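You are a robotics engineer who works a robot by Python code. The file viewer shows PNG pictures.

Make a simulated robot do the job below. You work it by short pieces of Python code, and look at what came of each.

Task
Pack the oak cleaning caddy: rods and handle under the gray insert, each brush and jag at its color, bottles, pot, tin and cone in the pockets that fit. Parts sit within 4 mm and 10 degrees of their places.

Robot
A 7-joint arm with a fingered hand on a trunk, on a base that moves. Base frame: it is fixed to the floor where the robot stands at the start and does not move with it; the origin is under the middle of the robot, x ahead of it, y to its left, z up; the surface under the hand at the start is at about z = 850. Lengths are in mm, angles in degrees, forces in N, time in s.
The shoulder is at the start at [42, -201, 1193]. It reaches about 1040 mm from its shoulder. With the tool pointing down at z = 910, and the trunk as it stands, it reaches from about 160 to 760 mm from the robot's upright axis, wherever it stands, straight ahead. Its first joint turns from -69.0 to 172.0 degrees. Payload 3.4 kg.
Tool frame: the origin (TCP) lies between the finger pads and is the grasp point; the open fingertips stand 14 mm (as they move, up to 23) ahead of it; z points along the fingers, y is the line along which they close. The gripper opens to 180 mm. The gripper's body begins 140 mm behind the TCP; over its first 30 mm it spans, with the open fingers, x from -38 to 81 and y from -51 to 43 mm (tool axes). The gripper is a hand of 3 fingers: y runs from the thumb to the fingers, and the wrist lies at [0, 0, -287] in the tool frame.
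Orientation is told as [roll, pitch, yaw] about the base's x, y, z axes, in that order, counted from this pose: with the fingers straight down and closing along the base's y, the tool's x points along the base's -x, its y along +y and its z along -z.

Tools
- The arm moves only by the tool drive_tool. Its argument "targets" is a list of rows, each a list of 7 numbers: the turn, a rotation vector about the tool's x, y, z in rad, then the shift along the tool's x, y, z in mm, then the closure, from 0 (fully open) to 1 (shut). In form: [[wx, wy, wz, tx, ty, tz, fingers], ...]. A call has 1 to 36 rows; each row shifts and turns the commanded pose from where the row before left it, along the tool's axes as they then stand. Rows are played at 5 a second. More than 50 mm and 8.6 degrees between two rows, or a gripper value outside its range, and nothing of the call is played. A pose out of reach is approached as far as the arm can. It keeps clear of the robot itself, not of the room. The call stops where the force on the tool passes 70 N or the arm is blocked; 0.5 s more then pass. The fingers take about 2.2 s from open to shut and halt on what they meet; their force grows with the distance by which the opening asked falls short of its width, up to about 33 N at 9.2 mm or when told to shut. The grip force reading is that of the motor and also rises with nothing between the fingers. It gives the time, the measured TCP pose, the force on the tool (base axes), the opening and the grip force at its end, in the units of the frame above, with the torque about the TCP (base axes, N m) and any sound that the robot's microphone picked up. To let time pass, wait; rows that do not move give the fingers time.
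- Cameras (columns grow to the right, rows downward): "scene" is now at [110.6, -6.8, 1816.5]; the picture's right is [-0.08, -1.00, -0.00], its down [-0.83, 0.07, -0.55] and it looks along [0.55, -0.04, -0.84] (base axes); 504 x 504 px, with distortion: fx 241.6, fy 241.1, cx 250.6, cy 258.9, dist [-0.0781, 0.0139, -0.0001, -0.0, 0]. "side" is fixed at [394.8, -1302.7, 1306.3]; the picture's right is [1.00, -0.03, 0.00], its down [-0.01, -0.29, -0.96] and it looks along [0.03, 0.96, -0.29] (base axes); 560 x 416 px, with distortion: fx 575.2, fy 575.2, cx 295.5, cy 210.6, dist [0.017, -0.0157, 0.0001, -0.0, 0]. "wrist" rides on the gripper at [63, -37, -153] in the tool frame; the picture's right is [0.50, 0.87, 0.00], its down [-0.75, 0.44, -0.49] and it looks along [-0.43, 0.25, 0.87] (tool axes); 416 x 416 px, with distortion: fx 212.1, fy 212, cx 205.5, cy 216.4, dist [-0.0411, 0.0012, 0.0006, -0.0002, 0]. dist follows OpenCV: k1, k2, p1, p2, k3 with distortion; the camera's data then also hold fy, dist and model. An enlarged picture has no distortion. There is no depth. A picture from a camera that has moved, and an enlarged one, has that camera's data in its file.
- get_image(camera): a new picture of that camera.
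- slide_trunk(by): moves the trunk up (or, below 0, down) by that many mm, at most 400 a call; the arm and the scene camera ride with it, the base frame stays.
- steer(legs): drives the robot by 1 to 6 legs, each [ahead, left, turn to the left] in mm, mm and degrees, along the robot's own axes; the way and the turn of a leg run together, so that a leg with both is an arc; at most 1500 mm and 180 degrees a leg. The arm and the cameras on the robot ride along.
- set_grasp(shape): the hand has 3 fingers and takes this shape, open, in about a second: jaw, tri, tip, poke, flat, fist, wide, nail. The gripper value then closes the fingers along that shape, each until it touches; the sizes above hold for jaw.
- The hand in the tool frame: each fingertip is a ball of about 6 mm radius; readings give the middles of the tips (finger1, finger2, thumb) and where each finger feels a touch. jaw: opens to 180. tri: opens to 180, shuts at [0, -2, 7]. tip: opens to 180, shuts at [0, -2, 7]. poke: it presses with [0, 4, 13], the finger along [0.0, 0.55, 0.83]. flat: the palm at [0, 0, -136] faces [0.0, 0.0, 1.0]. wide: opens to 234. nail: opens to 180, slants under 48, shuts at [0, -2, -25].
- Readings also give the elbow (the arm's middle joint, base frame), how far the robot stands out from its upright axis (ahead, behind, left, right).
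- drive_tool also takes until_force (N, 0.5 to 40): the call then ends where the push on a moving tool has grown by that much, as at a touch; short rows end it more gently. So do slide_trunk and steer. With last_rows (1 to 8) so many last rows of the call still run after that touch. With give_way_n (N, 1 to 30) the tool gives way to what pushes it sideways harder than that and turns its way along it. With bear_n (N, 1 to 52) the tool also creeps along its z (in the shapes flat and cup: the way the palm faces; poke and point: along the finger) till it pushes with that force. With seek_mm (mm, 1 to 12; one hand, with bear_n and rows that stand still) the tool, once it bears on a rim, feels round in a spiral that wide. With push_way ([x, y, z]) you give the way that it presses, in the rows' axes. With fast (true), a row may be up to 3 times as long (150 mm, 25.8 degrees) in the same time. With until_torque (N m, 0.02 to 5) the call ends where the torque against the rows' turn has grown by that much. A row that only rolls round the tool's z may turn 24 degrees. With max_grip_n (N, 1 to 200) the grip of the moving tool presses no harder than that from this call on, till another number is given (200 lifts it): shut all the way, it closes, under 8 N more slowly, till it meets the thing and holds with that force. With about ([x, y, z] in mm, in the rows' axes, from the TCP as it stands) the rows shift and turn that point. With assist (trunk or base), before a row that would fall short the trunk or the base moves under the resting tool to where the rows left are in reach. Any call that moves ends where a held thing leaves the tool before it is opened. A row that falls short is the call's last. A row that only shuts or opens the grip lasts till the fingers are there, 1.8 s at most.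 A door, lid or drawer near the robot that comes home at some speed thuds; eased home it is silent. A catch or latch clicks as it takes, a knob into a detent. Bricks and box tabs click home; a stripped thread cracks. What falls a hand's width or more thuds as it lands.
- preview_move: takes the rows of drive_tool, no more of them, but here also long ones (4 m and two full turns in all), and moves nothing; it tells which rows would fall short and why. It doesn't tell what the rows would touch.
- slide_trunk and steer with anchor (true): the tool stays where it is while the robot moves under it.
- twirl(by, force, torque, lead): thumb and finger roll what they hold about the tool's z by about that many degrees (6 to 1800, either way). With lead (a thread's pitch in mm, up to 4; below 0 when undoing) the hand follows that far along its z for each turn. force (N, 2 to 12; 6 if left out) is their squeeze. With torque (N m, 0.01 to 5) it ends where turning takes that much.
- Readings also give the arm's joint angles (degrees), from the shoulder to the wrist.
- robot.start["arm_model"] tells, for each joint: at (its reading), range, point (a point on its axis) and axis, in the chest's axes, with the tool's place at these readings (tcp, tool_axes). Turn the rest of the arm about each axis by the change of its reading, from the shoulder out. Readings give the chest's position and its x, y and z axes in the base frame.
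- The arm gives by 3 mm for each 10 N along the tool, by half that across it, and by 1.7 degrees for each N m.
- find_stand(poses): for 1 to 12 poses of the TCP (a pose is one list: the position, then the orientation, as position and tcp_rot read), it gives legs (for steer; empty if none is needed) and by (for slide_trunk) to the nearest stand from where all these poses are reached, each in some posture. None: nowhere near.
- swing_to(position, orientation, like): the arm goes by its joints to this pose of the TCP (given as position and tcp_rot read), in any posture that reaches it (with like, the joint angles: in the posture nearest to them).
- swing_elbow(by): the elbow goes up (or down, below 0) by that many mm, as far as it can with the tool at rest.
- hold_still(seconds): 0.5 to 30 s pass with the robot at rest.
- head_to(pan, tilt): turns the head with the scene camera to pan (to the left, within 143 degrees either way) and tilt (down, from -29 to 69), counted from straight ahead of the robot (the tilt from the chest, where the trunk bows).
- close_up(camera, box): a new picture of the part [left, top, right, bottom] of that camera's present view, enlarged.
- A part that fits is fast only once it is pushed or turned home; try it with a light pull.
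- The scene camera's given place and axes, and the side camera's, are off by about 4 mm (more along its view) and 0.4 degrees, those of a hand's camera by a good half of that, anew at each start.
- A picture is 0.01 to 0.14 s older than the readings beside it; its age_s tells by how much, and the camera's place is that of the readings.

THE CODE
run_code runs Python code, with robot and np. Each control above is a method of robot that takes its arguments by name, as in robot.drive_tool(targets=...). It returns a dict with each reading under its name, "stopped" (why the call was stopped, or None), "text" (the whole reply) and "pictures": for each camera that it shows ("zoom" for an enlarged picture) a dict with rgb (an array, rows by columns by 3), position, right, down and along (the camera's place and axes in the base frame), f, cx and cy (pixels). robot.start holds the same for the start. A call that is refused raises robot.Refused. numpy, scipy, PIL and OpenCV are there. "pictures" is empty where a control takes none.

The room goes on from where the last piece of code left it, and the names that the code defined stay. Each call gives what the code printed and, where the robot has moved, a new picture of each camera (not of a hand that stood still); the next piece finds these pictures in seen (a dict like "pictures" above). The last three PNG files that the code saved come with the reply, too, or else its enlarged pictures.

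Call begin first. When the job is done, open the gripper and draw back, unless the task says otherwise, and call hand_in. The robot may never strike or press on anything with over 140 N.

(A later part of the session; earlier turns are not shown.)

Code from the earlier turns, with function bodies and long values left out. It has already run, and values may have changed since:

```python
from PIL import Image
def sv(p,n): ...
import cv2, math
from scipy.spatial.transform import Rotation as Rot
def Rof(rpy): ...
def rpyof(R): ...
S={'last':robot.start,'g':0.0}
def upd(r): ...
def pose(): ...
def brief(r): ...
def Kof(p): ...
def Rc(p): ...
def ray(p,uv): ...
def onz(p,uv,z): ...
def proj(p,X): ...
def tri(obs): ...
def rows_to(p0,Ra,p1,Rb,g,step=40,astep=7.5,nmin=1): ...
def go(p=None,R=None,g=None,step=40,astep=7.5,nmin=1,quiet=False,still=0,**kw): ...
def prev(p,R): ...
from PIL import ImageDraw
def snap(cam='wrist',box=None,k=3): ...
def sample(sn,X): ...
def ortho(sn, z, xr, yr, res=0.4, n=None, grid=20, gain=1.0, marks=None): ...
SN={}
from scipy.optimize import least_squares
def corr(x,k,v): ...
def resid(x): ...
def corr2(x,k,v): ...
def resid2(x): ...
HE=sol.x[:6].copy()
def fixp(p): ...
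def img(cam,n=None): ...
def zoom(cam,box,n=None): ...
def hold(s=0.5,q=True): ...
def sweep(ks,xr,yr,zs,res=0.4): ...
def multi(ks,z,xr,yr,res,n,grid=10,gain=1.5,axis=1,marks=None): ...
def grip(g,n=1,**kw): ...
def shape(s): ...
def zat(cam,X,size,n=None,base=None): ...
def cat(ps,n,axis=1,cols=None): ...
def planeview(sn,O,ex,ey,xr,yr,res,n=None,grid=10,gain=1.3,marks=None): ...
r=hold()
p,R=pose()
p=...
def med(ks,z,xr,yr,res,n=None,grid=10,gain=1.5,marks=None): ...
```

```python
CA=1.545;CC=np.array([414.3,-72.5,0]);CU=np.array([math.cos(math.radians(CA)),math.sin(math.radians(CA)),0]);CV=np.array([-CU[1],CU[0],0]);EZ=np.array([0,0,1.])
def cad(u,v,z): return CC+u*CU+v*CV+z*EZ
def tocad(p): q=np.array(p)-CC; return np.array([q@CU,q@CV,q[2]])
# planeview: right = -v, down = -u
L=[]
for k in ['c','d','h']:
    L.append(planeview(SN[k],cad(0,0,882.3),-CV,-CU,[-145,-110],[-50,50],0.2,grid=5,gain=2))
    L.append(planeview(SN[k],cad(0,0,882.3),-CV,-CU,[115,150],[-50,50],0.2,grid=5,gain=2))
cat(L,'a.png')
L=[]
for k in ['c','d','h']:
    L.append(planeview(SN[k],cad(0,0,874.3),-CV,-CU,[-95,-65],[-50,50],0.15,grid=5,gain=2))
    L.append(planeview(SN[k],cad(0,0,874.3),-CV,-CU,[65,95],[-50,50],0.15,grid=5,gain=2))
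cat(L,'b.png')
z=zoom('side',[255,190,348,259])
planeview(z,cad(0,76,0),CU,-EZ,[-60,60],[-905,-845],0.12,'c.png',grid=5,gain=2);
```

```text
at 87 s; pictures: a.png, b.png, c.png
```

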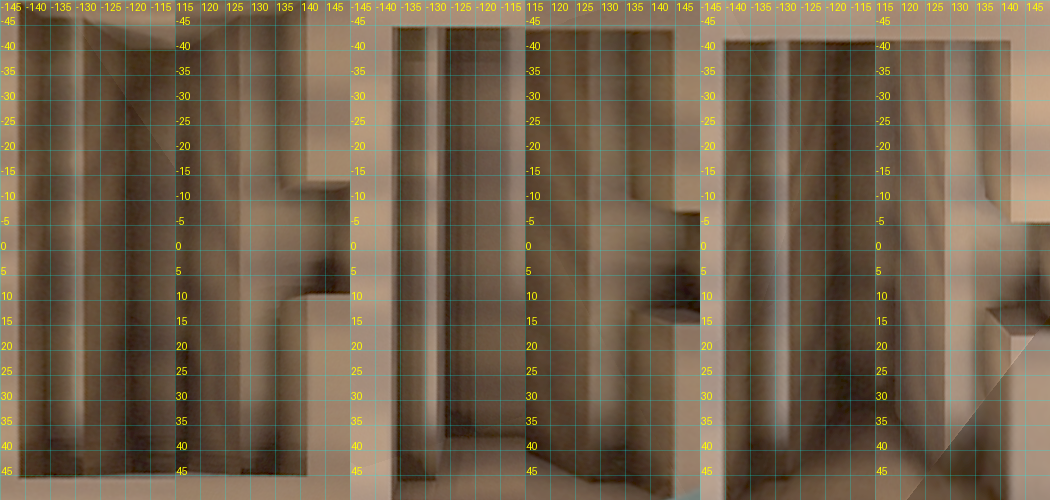

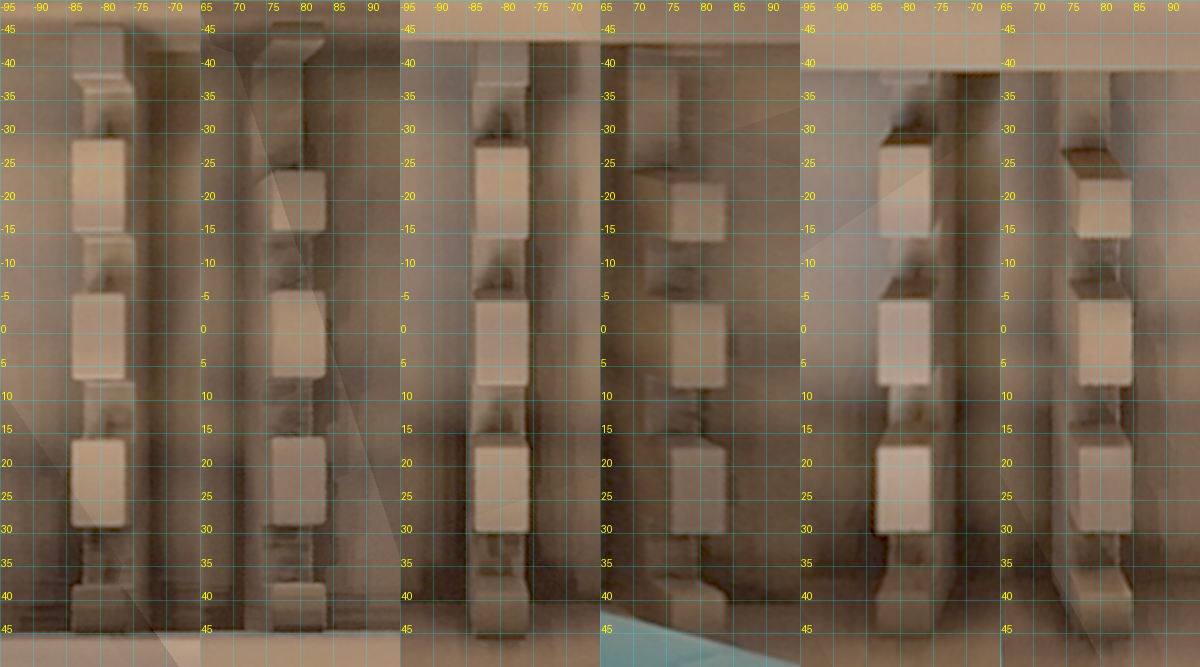

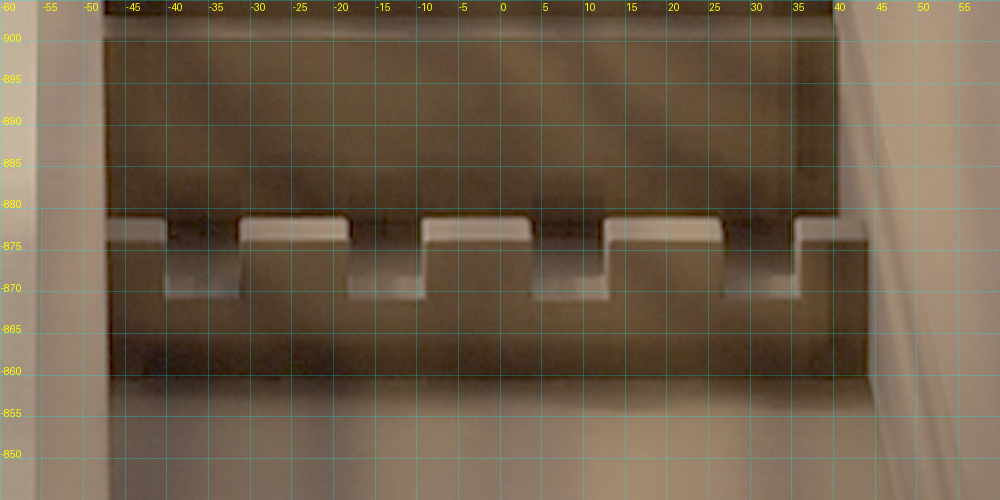

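```python
def settle(p,R,tol=0.5,n=4,rtol=0.3,quiet=True):
    R=np.array(R,float)
    if R.shape==(3,):R=Rof(R)
    p=np.array(p,float)
    for i in range(n):
        hold();p0,Ra=pose()
        e=p-p0;a=np.degrees(np.linalg.norm(Rot.from_matrix(Ra.T@R).as_rotvec()))
        if np.abs(e).max()<tol and a<rtol: break
        k=1.0 if np.linalg.norm(e)>2 else 0.7
        go(p0+k*e,Ra@Rot.from_rotvec(Rot.from_matrix(Ra.T@R).as_rotvec()*(1 if a>1 else 0.7)).as_matrix(),quiet=True)
    else: hold()
    if not quiet: brief(S['last'])
    return pose()
go([600,-100,1030],[0,0,30]);go([470,280,1030],[0,0,92.5]);go([470,280,950],[0,0,92.5]);hold(q=False)
print(S['last']['joint angles'])
SN['i']=snap('wrist',[0,0,416,330],3)
ortho(SN['i'],870.5,[380,525],[140,420],0.25,'a.png',grid=10,gain=1.2)
for x in [497,407]: prev([x,282,877],[0,0,92.5]);prev([x,282,877],[0,0,-87.5])
```

```text
t 88.6 pos [600.5, -101.2, 1030.6] rot [0.1, 0.1, 30.0] F [-0.2, 0.0, -0.5] gap 21.5 gf 0.0 stop None
t 91.4 pos [471.3, 282.0, 1029.0] rot [0.0, 0.0, 92.6] F [0.4, 0.3, -0.7] gap 21.5 gf 0.0 stop None
t 93.0 pos [468.5, 278.4, 950.2] rot [-0.1, -0.2, 92.5] F [0.1, 0.8, -0.6] gap 21.5 gf 0.0 stop None
t 93.5 pos [468.5, 278.2, 950.1] rot [-0.1, -0.2, 92.5] F [0.1, -0.8, -0.4] gap 21.5 gf 0.1 stop None
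[97.3, -12.6, -90.4, 83.3, 93.9, -89.1, -86.6]
every row is in reach
fingertips at the last pose, as now bent (base frame): [[490.0, 267.0, 869.0], [489.0, 295.0, 869.0], [513.0, 282.0, 869.0]]
every row is in reach
fingertips at the last pose, as now bent (base frame): [[505.0, 295.0, 869.0], [506.0, 267.0, 869.0], [481.0, 280.0, 869.0]]
every row is in reach
fingertips at the last pose, as now bent (base frame): [[400.0, 267.0, 869.0], [399.0, 295.0, 869.0], [423.0, 282.0, 869.0]]
every row is in reach
fingertips at the last pose, as now bent (base frame): [[415.0, 295.0, 869.0], [416.0, 267.0, 869.0], [391.0, 280.0, 869.0]]
at 93 s; pictures: scene, wrist, side, a.png
```

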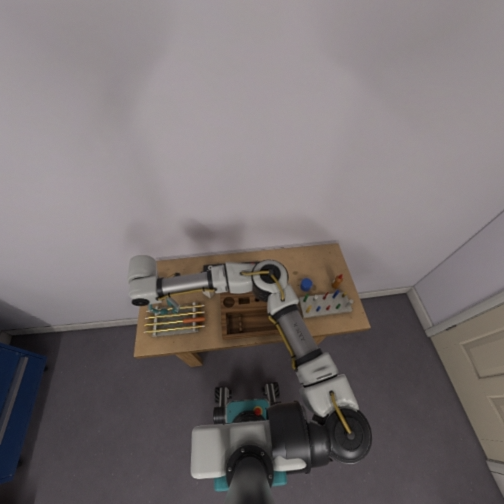

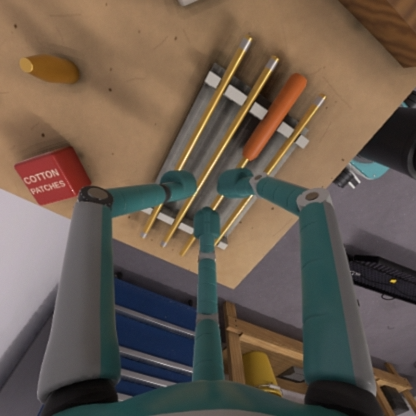

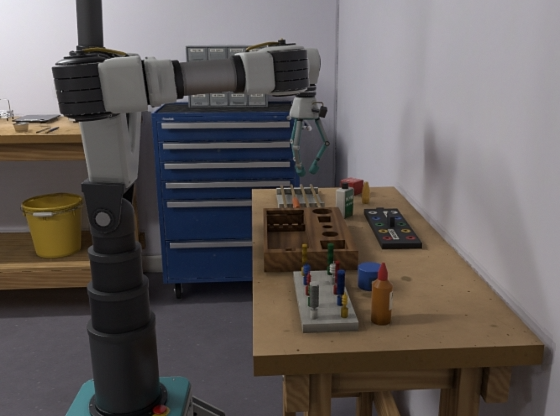

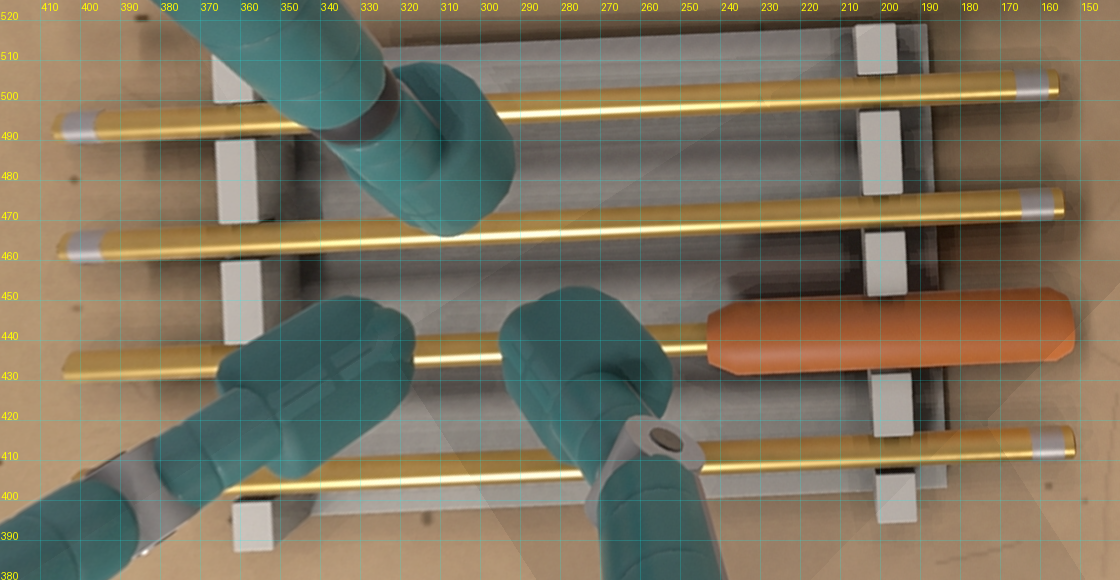

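```python
print(sweep(['a','g','i'],[496,510],[150,175],np.arange(860,880,0.25)),sweep(['a','g','i'],[425,455],[235,255],np.arange(860,880,0.25)),sweep(['a','g','i'],[450,470],[190,210],np.arange(860,880,0.25)),sweep(['g','i'],[455,470],[385,415],np.arange(860,880,0.25)))
z=zoom('side',[255,165,348,234])
planeview(z,[0,362,0],[1,0,0],-EZ,[380,530],[-895,-845],0.13,'a.png',grid=5,gain=1.5);
Rr=Rof([0,0,92.6])
def tcp_for(X,R,off): return np.array(X,float)-R@np.array(off,float)
grip(0.895,2);print(S['last']['fingertips'])
T=tcp_for([498.7,281.1,870],Rr,[0,-3.5,7])
go(T+[0,0,30],Rr);settle(T+[0,0,30],Rr,quiet=False);print(T)
```

```text
(np.float64(871.5), 0.88) (np.float64(871.25), 0.72) (np.float64(872.5), 0.88) (np.float64(869.75), 0.98)
[[12.8, 7.6, 7.0], [-11.9, 7.4, 6.7], [0.3, -14.6, 7.4]]
t 95.1 pos [495.8, 280.0, 906.9] rot [0.1, 0.3, 92.5] F [0.8, 0.1, 0.9] gap 18.7 gf 0.0 stop None
t 99.6 pos [495.3, 281.2, 906.0] rot [0.2, 0.4, 92.9] F [0.8, -0.2, -0.5] gap 18.7 gf 0.0 stop None
[495.2 280.9 877. ]
at 100 s; pictures: scene, wrist, side, a.png
```

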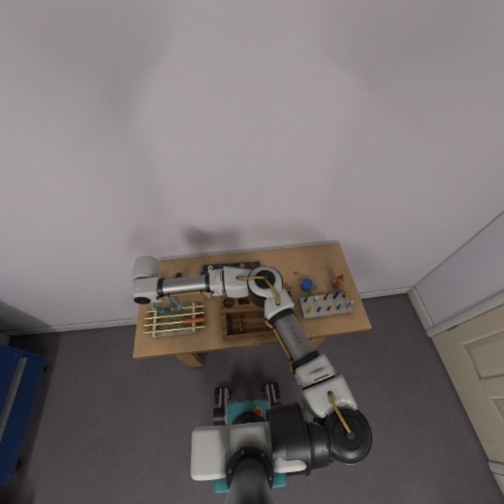

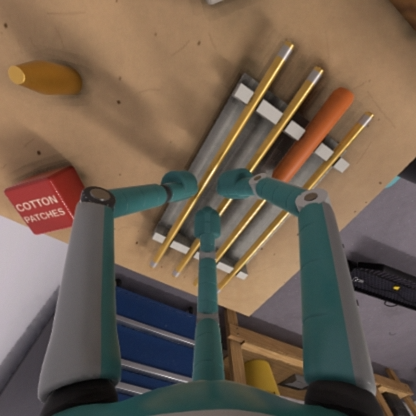

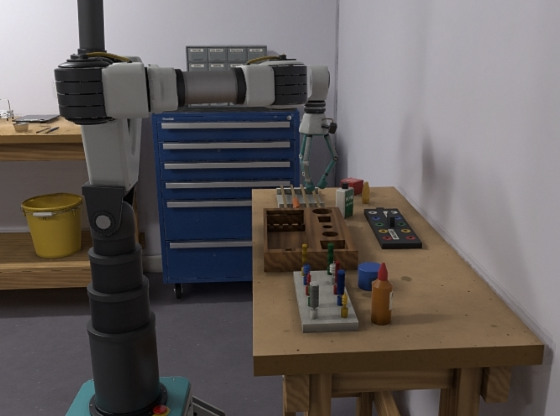

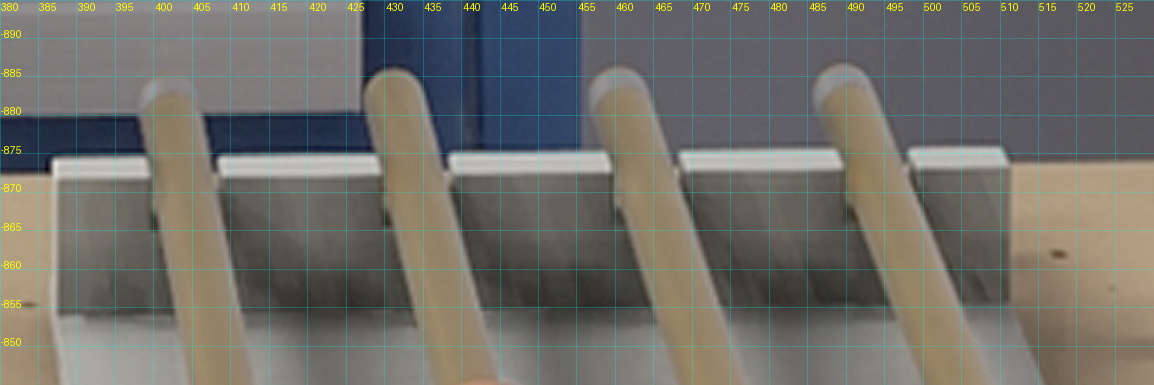

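```python
def tips():
    p,R=pose();return np.array([p+R@np.array(t) for t in S['last']['fingertips']])
def info():
    r=S['last'];print(' pos',r['position'],r['tcp_rot'],'F',r.get('mean force',r['force']),'Tq',r['torque'],'gap',r['finger_gap'],'gf',r['grip_force'],'tips',r['fingertips'],'touch',r.get('touch'))
T=tcp_for([498.7,281.1,868.7],Rr,[0,-3.5,7])
go(T,Rr,step=4,until_force=4);settle(T,Rr,n=3);info();print(tips())
grip(1.0,3,max_grip_n=15);hold();info();print(tips())
go(pose()[0]+[0,0,25],step=6);hold();info()
```

```text
t 101.7 pos [495.2, 281.2, 877.0] rot [-0.2, 0.0, 92.6] F [0.1, -0.1, -1.1] gap 18.7 gf 0.1 stop None
 pos [497.1, 281.5, 874.9] [0.4, -0.2, 92.6] F [0.21, 0.01, 0.14] Tq [0.0, 0.0, 0.02] gap 18.7 gf 0.0 tips [[13.9, 8.1, 6.6], [-12.5, 8.1, 6.8], [0.1, -16.3, 6.4]] touch None
[[489.6 267.3 868.3]
 [488.4 293.6 868.2]
 [513.3 282.2 868.4]]
 pos [497.2, 281.5, 874.6] [0.4, -0.1, 92.6] F [-0.25, -0.1, 0.02] Tq [0.01, 0.01, 0.01] gap 3.3 gf 8.8 tips [[5.2, 1.9, 7.9], [-5.5, 1.1, 7.6], [-0.1, -10.5, 7.2]] touch [None, None, [-0.4, -7.7, -0.4]]
[[495.5 276.2 866.7]
 [495.8 287.  867. ]
 [507.6 282.1 867.3]]
t 108.6 pos [495.3, 281.3, 899.1] rot [0.4, -0.1, 92.6] F [0.0, -0.5, -1.1] gap 3.3 gf 15.5 stop None
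 pos [495.2, 281.4, 899.0] [0.4, -0.1, 92.6] F [0.02, 0.15, -1.26] Tq [-0.03, -0.01, -0.01] gap 3.3 gf 14.9 tips [[3.1, -0.6, 6.8], [-4.6, 0.3, 6.9], [-0.1, -7.0, 4.6]] touch None
at 109 s; pictures: scene, wrist, side
```

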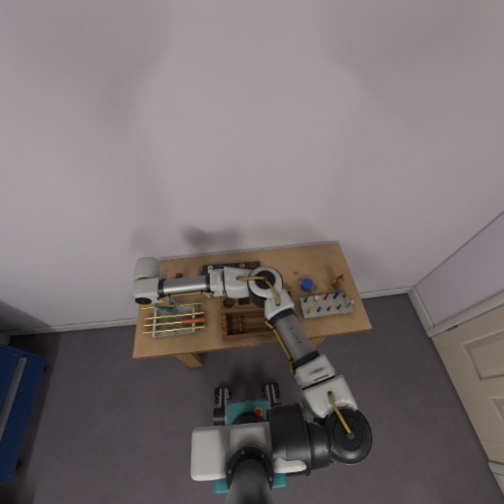

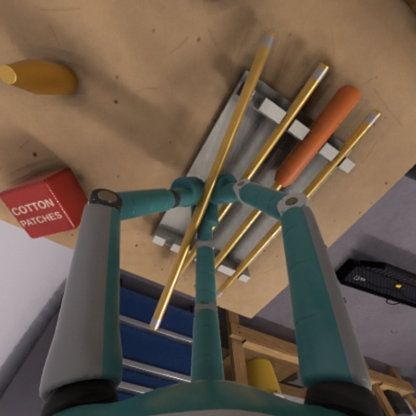

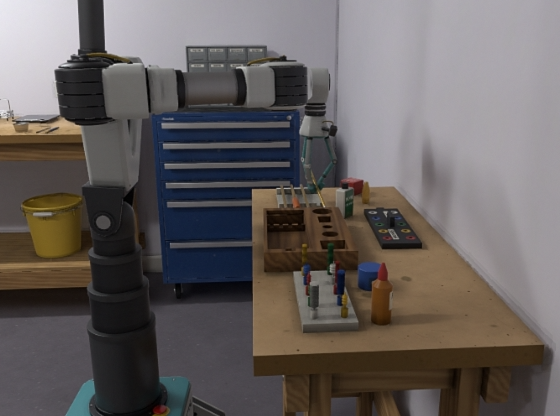

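```python
a=zoom('side',[275,140,368,230],'a.png')
SN['t']=snap('wrist',[100,20,330,340],3)
b=zoom('wrist',[160,150,260,250],'b.png')
p,R=pose()
ortho(SN['t'],870,[400,560],[100,440],0.3,'c.png',grid=10,gain=1.2);
```

```text
at 109 s; pictures: a.png, b.png, c.png
```

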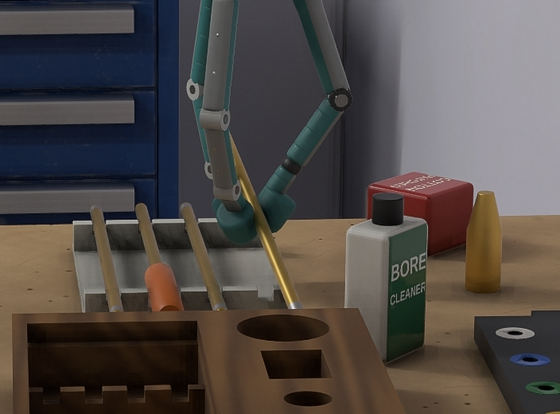

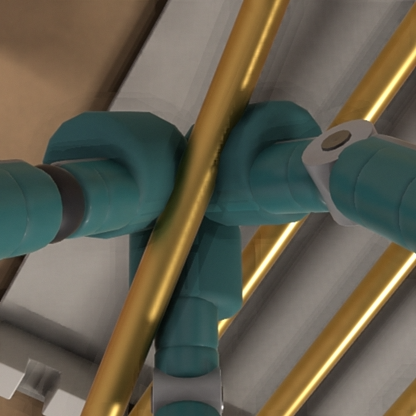

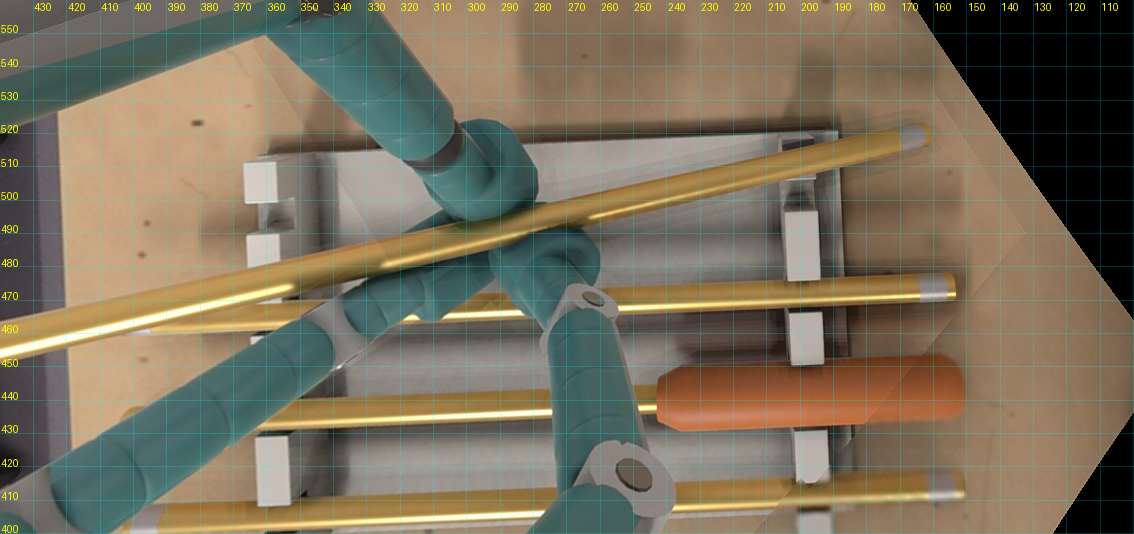

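```python
p,R=pose()
go([495.5,281.4,872.5],R,step=2,until_force=4);hold();info()
SN['t']=snap('wrist',[100,20,330,340],3)
ortho(SN['t'],875.8,[400,560],[120,440],0.3,'a.png',grid=10,gain=1.2)
b=zoom('wrist',[160,150,260,250],'b.png')
a=zoom('side',[275,160,368,230],'c.png')
```

```text
t 112.4 pos [494.3, 281.8, 874.0] rot [0.4, -0.1, 92.6] F [0.4, -0.3, -1.4] gap 3.4 gf 15.3 stop None
 pos [494.5, 281.7, 873.8] [0.4, -0.1, 92.6] F [-0.15, -0.39, -1.27] Tq [0.01, -0.03, 0.01] gap 3.4 gf 14.5 tips [[3.1, -0.6, 6.8], [-4.6, 0.3, 6.9], [-0.1, -7.0, 4.6]] touch None
at 113 s; pictures: scene, wrist, side, a.png, b.png, c.png
```

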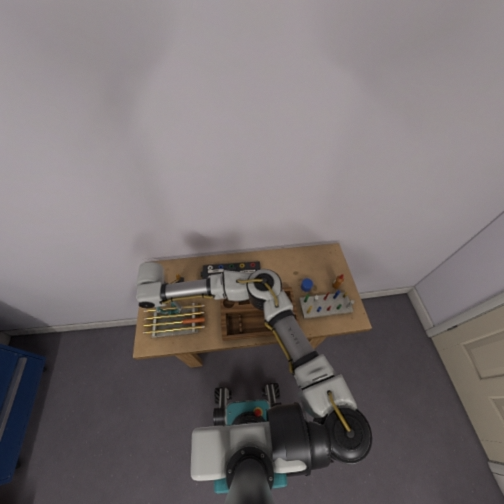

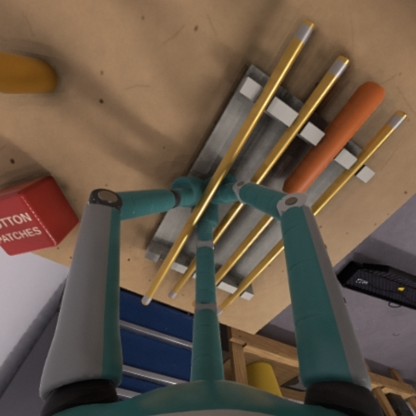

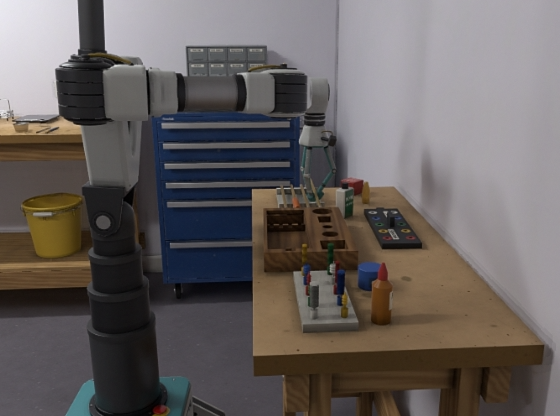

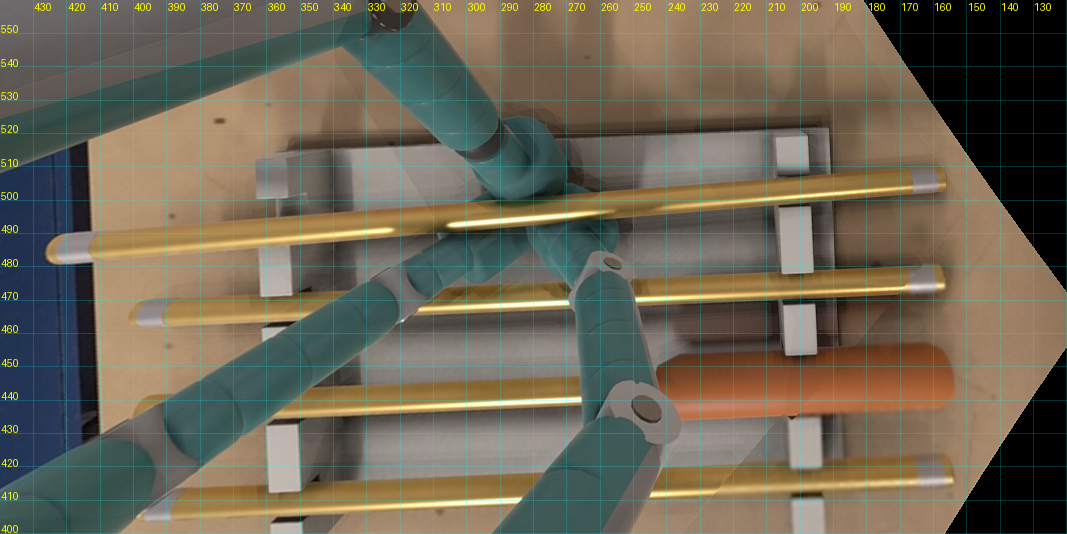

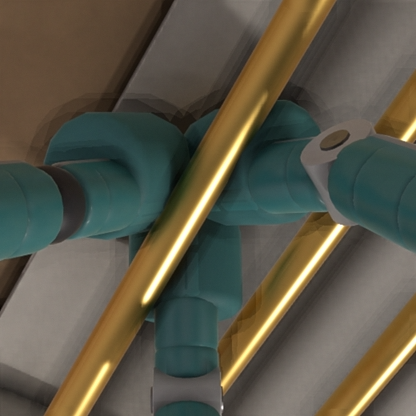

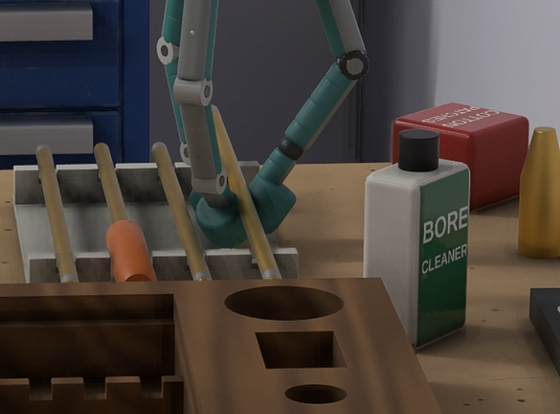

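```python
for g in [0.96,0.93,0.89]:
    grip(g,2);hold();info()
SN['t']=snap('wrist',[100,20,330,340],3)
ortho(SN['t'],869.5,[400,560],[120,440],0.3,'a.png',grid=10,gain=1.2)
b=zoom('wrist',[160,150,260,250],'b.png')
a=zoom('side',[275,160,368,230],'c.png')
```

```text
pos [494.8, 281.5, 873.8] [0.4, -0.1, 92.6] F [-0.04, 0.04, -0.06] Tq [0.01, 0.03, 0.0] gap 7.1 gf 0.2 tips [[9.6, 4.6, 8.0], [-9.0, 5.0, 6.9], [0.3, -10.0, 6.7]] touch None
 pos [494.7, 281.6, 873.8] [0.4, -0.1, 92.6] F [0.24, 0.01, -0.14] Tq [0.02, -0.05, -0.02] gap 11.6 gf 0.0 tips [[10.3, 6.2, 7.1], [-10.6, 5.8, 7.5], [-0.2, -13.2, 6.6]] touch None
 pos [494.7, 281.5, 873.9] [0.4, -0.1, 92.6] F [0.1, -0.19, -0.07] Tq [0.0, -0.02, -0.05] gap 19.0 gf 0.0 tips [[13.4, 7.5, 7.4], [-14.0, 8.2, 6.2], [0.5, -15.8, 7.1]] touch None
at 117 s; pictures: scene, wrist, side, a.png, b.png, c.png
```

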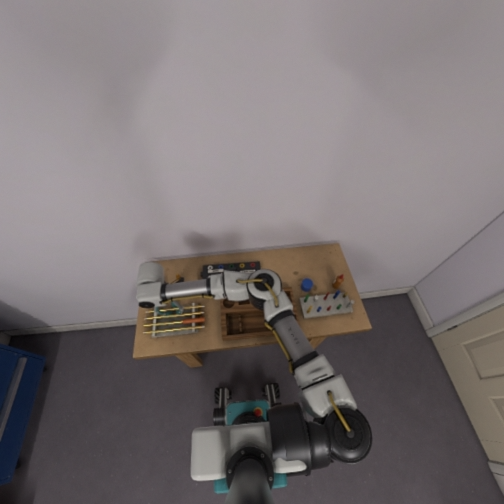

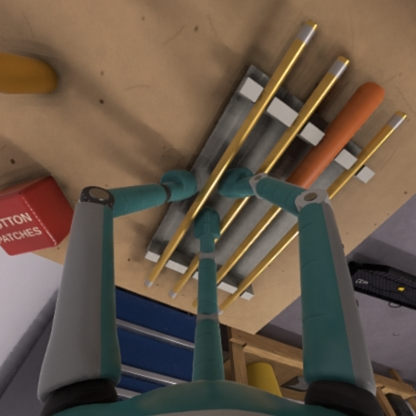

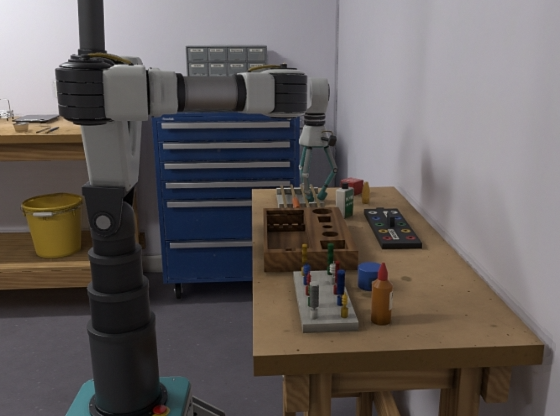

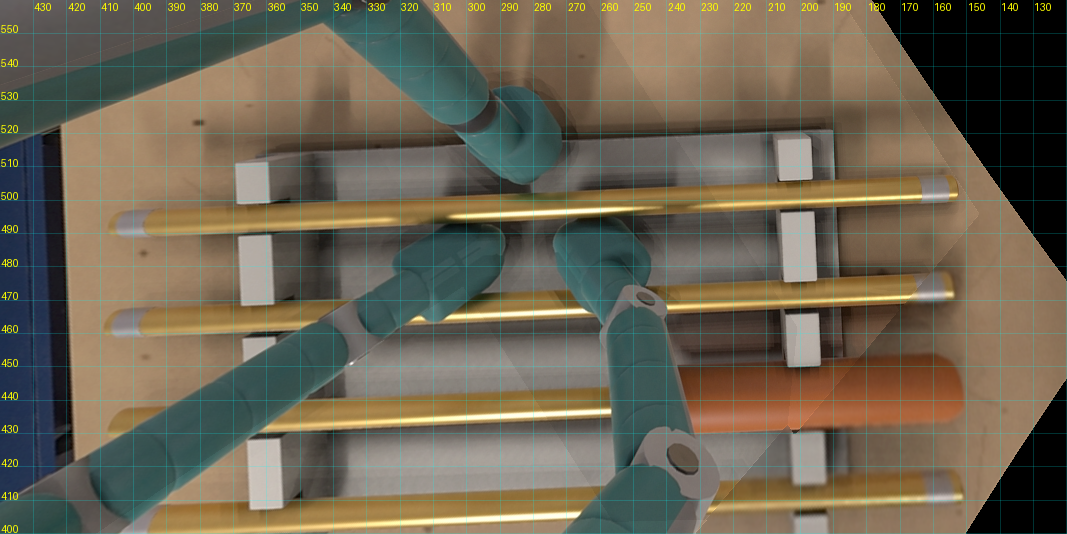

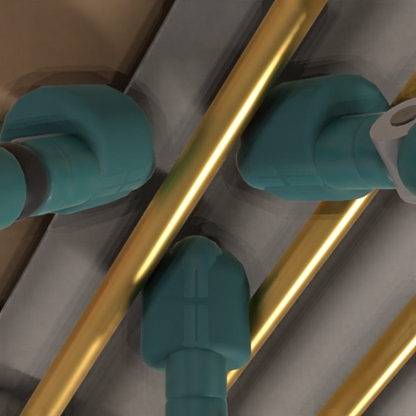

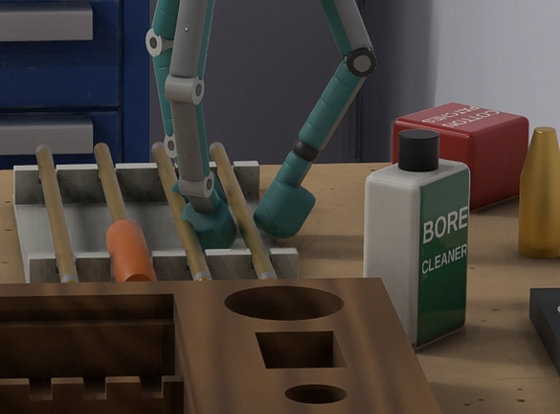

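```python
def rest(n=4):
    p0=pose()[0]
    for i in range(n):
        hold();p=pose()[0]
        if np.abs(p-p0).max()<0.25: break
        p0=p
    return pose()
def settle(p,R,tol=0.5,n=8,rtol=0.5,quiet=True,pt=(0,0,7),k0=0.6):
    R=np.array(R,float)
    if R.shape==(3,):R=Rof(R)
    p=np.array(p,float);pt=np.array(pt,float)
    for i in range(n+1):
        p0,Ra=rest()
        e=(p+R@pt)-(p0+Ra@pt);rv=Rot.from_matrix(Ra.T@R).as_rotvec();a=np.degrees(np.linalg.norm(rv))
        if (np.all(np.abs(e)<tol) and a<rtol) or i==n: break
        k=0.9 if np.linalg.norm(e)>3 else k0
        Rn=Ra@Rot.from_rotvec(rv*(0.9 if a>1 else (0.5 if a>rtol*0.8 else 0))).as_matrix()
        go(p0+Ra@pt+k*e-Rn@pt,Rn,quiet=True)
    if not quiet: print('settle',i,'err',e,round(a,2))
    return pose()
T=tcp_for([498.5,279.5,871],Rr,[0,-3.3,7.2])
settle(T,Rr,quiet=False);print(tips())
grip(1.0,3,max_grip_n=5);hold();info();print(tips())
grip(1.0,3,max_grip_n=5);hold();info();print(tips())
b=zoom('wrist',[160,150,260,250],'b.png')
```

```text
settle 8 err [ 0.1 -0.6  0.7] 0.17
[[488.2 266.2 870.1]
 [486.3 293.5 871.3]
 [510.9 280.1 870.4]]
 pos [495.3, 279.7, 877.2] [-0.1, -0.1, 92.5] F [-0.36, 0.22, 0.21] Tq [-0.03, -0.04, -0.01] gap 6.3 gf 4.6 tips [[3.8, 5.2, 6.6], [-5.7, 5.8, 7.2], [0.2, -12.6, 6.8]] touch [[3.0, 0.7, 6.8], [-4.3, 2.3, 6.6], [-0.4, -8.9, 6.8]]
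[[490.3 275.7 870.6]
 [489.3 285.2 870. ]
 [507.9 280.1 870.4]]
 pos [495.3, 279.7, 877.3] [-0.1, -0.1, 92.5] F [-0.15, -0.02, -0.11] Tq [0.01, 0.02, 0.03] gap 5.8 gf 5.0 tips [[4.9, 4.1, 7.0], [-5.4, 4.5, 6.8], [0.9, -11.4, 8.0]] touch [[1.8, 0.7, 7.3], [-3.7, 1.2, 7.0], [-0.2, -7.9, 7.2]]
[[491.4 274.6 870.3]
 [490.6 284.9 870.5]
 [506.7 279.3 869.3]]
at 129 s; pictures: scene, wrist, side, b.png
```

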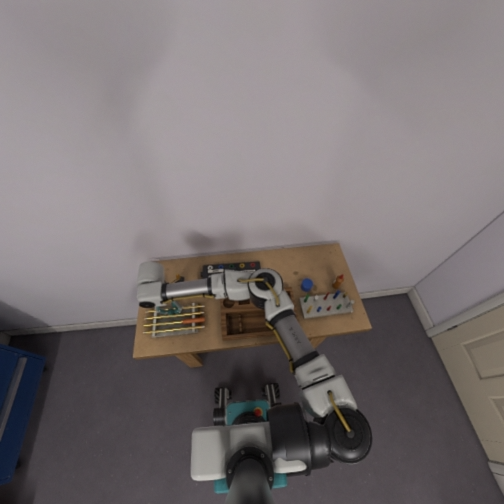

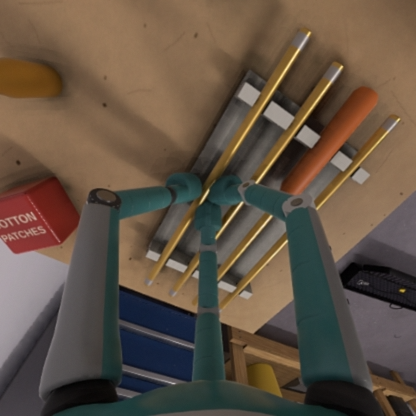

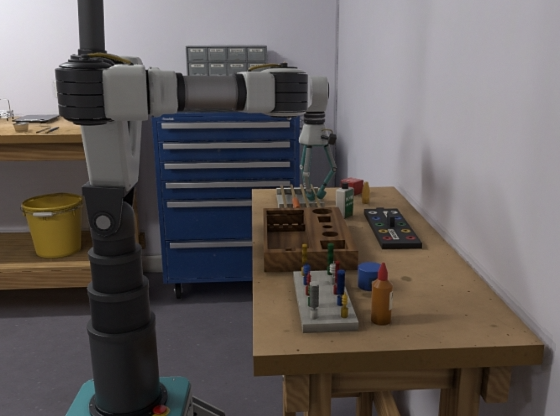

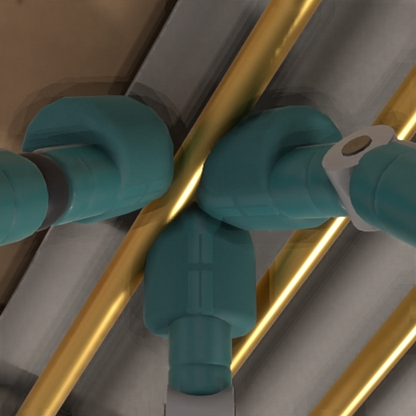

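```python
def toolview(n,z=7,xr=(-135,135),yr=(-30,30),res=0.25,box=(100,0,350,340),k=3):
    sn=snap('wrist',list(box),k);p,R=pose()
    planeview(sn,p+R[:,2]*z,R[:,0],R[:,1],xr,yr,res,n,grid=10,gain=1.2)
    return sn
go(pose()[0]+[0,0,12],step=4);hold();info()
hold(2);info()
sn=toolview('a.png')
a=zoom('side',[275,160,368,230],'c.png')
```

```text
t 130.0 pos [496.4, 279.4, 890.0] rot [-0.1, -0.1, 92.5] F [-1.0, 0.0, -1.0] gap 5.5 gf 4.4 stop None
 pos [496.3, 279.4, 890.2] [-0.1, -0.1, 92.5] F [0.1, -0.06, -0.56] Tq [-0.02, -0.01, 0.03] gap 5.5 gf 4.7 tips [[4.9, 4.1, 7.0], [-5.4, 4.5, 6.8], [0.9, -11.4, 8.0]] touch [[3.3, -0.2, 7.5], [-5.3, 0.6, 7.4], [-1.0, -7.8, 6.7]]
 pos [496.3, 279.4, 890.1] [-0.1, -0.1, 92.5] F [0.01, -0.22, -1.38] Tq [-0.02, 0.03, 0.0] gap 6.1 gf 4.6 tips [[4.2, 3.7, 7.3], [-5.4, 4.5, 6.8], [0.9, -11.4, 8.0]] touch [[3.7, -0.3, 7.9], [-5.1, -0.3, 7.1], [0.9, -8.4, 6.9]]
at 133 s; pictures: scene, wrist, side, a.png, c.png
```

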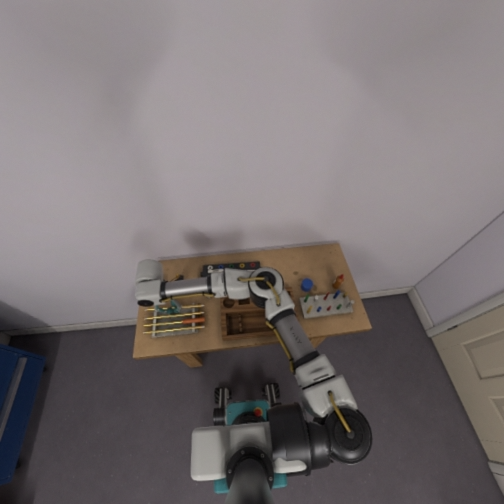

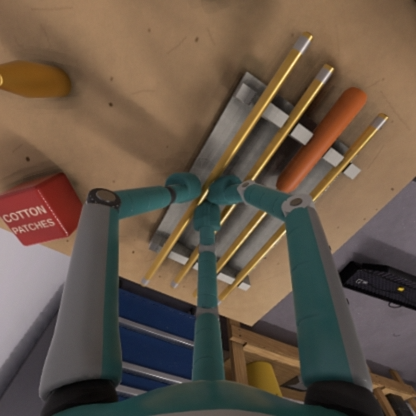

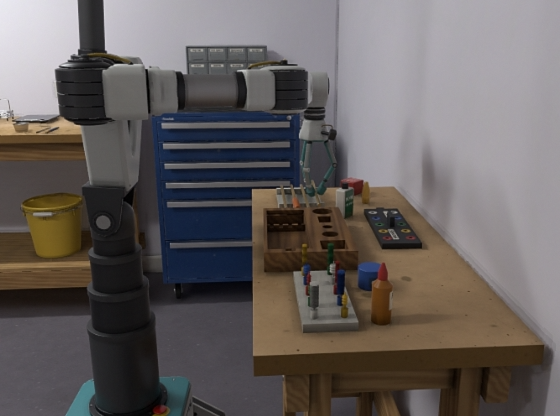

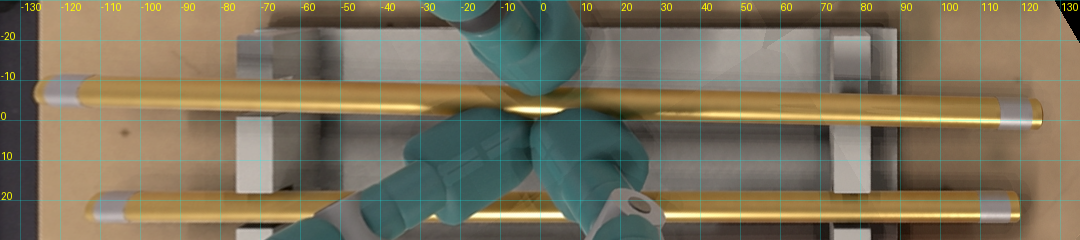

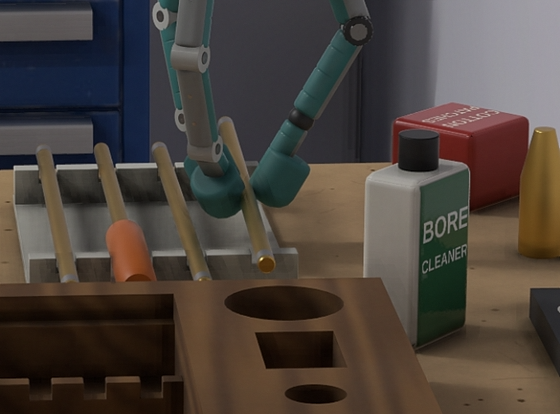

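```python
SD=snap('side',[250,170,440,345],6)
print(len(SD['tiles']))
def blobs(sn,z,xr,yr,res=0.25): return ortho(sn,z,xr,yr,res)
multi([SD],894,[345,565],[-240,100],0.35,'a.png',gain=2)
multi([SD],862.5,[610,720],[-110,190],0.35,'b.png',gain=1.5)
med(['d','e','f','g','h'],862.5,[610,720],[-110,190],0.25,'c.png')
```

```text
9
at 133 s; pictures: a.png, b.png, c.png
```

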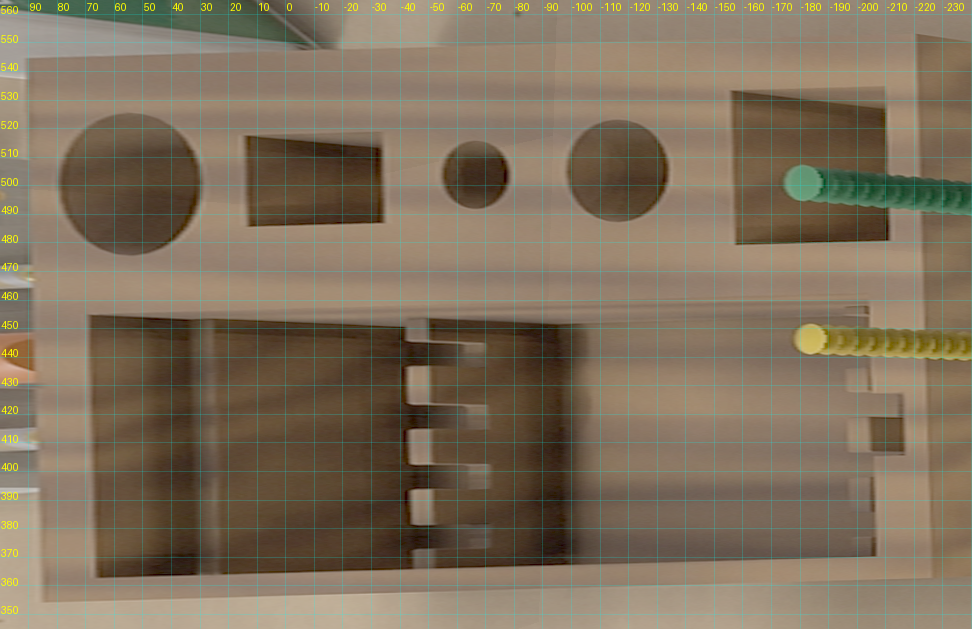

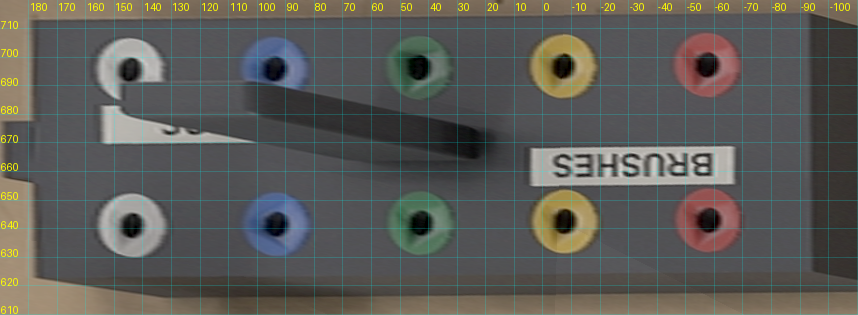

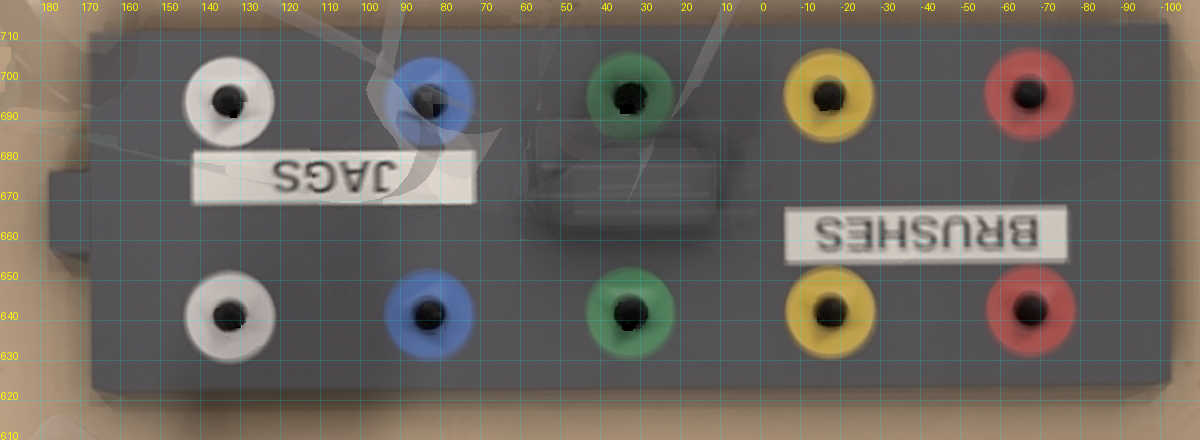

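```python
cor=[([565-.35*v,100-.35*u,894],[x,y,894]) for (u,v),(x,y) in [((130.5,184),(501.75,49.5)),((476,175),(505,-70.1)),((618,171),(506.3,-120.1)),((96,577),(365,61.75)),((89,315),(456.25,64.1)),((876,556),(372.5,-209.25)),((736,244),(480.5,-161)),((248,226),(487,9))]]
cor+=[([720-.35*v,190-.35*u,862.5],[x,y,862.5]) for (u,v),(x,y) in [((131.5,225),(640.9,132.5)),((708,220.5),(642.3,-67.7)),((707.5,65),(696.6,-67.3)),((130,70),(694.7,132.7))]]
b=SD['base'];c0=np.array(b['position'])
def rs(x):
    out=[]
    for A,B in cor:
        v=np.array(A)-c0;v/=np.linalg.norm(v);v=Rot.from_rotvec(x[:3]*1e-3).apply(v)
        d=np.array(B)-(c0+x[3:]);out+=list((d-v*(d@v))/0.3)
    return np.r_[out,x[:3]/7,x[3:]/np.array([4,8,4])]
so=least_squares(rs,np.zeros(6));print(so.x,np.abs(so.fun[:-6]).max()*0.3)
SC=so.x.copy()
def fixs(p):
    if p.get('fixed'): return p
    Q=Rot.from_rotvec(SC[:3]*1e-3)
    p['position']=np.array(p['position'])+SC[3:]
    for k in ['right','down','along']: p[k]=Q.apply(np.array(p[k]))
    p['fixed']=True;return p
for p in [SD['base']]+SD['tiles']: fixs(p)
def img(cam,n=None):
    p=dict(robot.get_image(camera=cam)['pictures'][cam])
    if cam=='wrist': fixp(p)
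    if cam=='side': fixs(p)
    if n: sv(p,n)
    return p
def zoom(cam,box,n=None):
    p=dict(robot.close_up(camera=cam,box=[int(x) for x in box])['pictures']['zoom'])
    if cam=='wrist': fixp(p)
    if cam=='side': fixs(p)
    if n: sv(p,n)
    return p
def sideview(X,hw=40,hh=30,res=0.15,n=None,gain=1.4,marks=None,grid=5):
    z=zat('side',X,2*hh*1.15)
    mk=None
    if marks is not None:
        c=z['position'];mk=[]
        for m in marks:
            m=np.array(m[:3],float);q=c+(m-c)*(X[1]-c[1])/(m[1]-c[1]);mk.append([q[0],-q[2],1.0])
    return planeview(z,[0,X[1],0],[1,0,0],-EZ,[X[0]-hw,X[0]+hw],[-X[2]-hh,-X[2]+hh],res,n,grid=grid,gain=gain,marks=mk)
p,R=pose()
e1=p+R@[125,-1.9,7];e2=p+R@[-125,-7.4,7];print(e1,e2)
cat([sideview(e1,marks=[e1]),sideview(e2,marks=[e2])],'a.png')
```

```text
[-1.6  7.7 -0.8  3.8  0.6  1.2] 0.5784194082743852
[503.7 154.6 882.9] [498.3 404.6 883.3]
at 133 s; pictures: a.png
```

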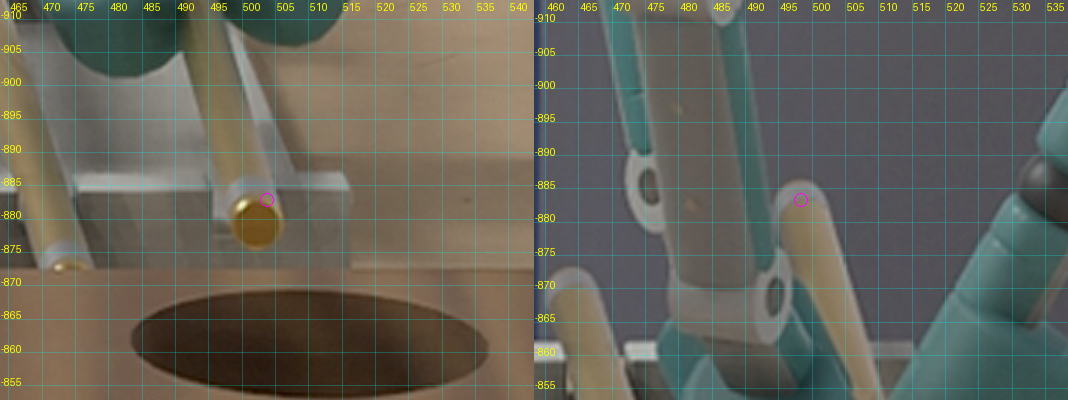

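```python
def frame_x(d,zhint):
    d=np.array(d,float);d/=np.linalg.norm(d);z=np.array(zhint,float);z=z-d*(z@d);z/=np.linalg.norm(z)
    return np.c_[d,np.cross(z,d),z]
def rodpose(c,d,u,v,z,tilt,sgn=-1):
    # tilt>0: wrist toward +u
    zz=-EZ*math.cos(math.radians(tilt))-CU*math.sin(math.radians(tilt))
    R=frame_x(sgn*CV,zz)@frame_x(d,[0,0,1]).T
    return cad(u,v,z)-R@np.array(c,float),R
rc=[0,-4.6,8.5];rd=[250,5.5,3]
p,R=pose()
go([p[0],p[1],925],step=8,quiet=True);go([430,270,925],step=15,quiet=True);hold();info()
T,R=rodpose(rc,rd,-10,0,915,0)
go(T,R,step=15);hold();info()
T,R=rodpose(rc,rd,-30,0,905,27);prev(T,R)
go(T,R,step=10,astep=3);settle(T,R,quiet=False,n=4);info()
sn=toolview('a.png',z=8.5)
```

```text
pos [427.9, 270.1, 925.7] [-0.1, -0.1, 92.5] F [-0.14, -0.08, -1.05] Tq [0.0, 0.0, 0.03] gap 6.1 gf 4.6 tips [[4.2, 3.7, 7.3], [-7.7, 3.4, 7.6], [0.9, -11.4, 8.0]] touch [[4.3, 0.0, 7.4], [-5.6, 0.2, 6.7], [0.3, -7.7, 6.3]]
t 141.7 pos [401.5, -69.7, 924.8] rot [0.0, 0.8, 92.7] F [0.0, -0.6, -1.5] gap 7.7 gf 4.7 stop None
 pos [401.6, -69.7, 924.9] [0.0, 0.8, 92.5] F [0.19, -0.11, -1.56] Tq [-0.01, 0.01, -0.03] gap 7.7 gf 4.7 tips [[4.2, 3.7, 7.3], [-7.7, 3.4, 7.6], [-0.3, -12.6, 6.6]] touch [[3.0, -0.6, 7.5], [-5.2, -0.6, 6.7], [-0.1, -8.4, 7.2]]
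every row is in reach
fingertips at the last pose, as now bent (base frame): [[376.0, -79.0, 909.0], [376.0, -68.0, 909.0], [390.0, -75.0, 902.0]]
t 144.7 pos [382.3, -76.7, 913.1] rot [26.8, -0.2, 93.1] F [0.2, -0.8, -0.9] gap 7.9 gf 4.8 stop None
settle 4 err [ 0.1  0.4 -0.5] 0.32
 pos [384.0, -73.7, 915.2] [26.8, -0.2, 93.0] F [0.25, -0.35, -1.11] Tq [0.0, 0.02, -0.01] gap 7.6 gf 4.7 tips [[4.2, 3.7, 7.3], [-6.3, 2.0, 6.9], [-0.3, -12.6, 6.6]] touch [[2.9, 0.3, 7.4], [-5.6, 0.4, 7.4], [0.4, -9.8, 7.2]]
at 151 s; pictures: scene, wrist, side, a.png
```

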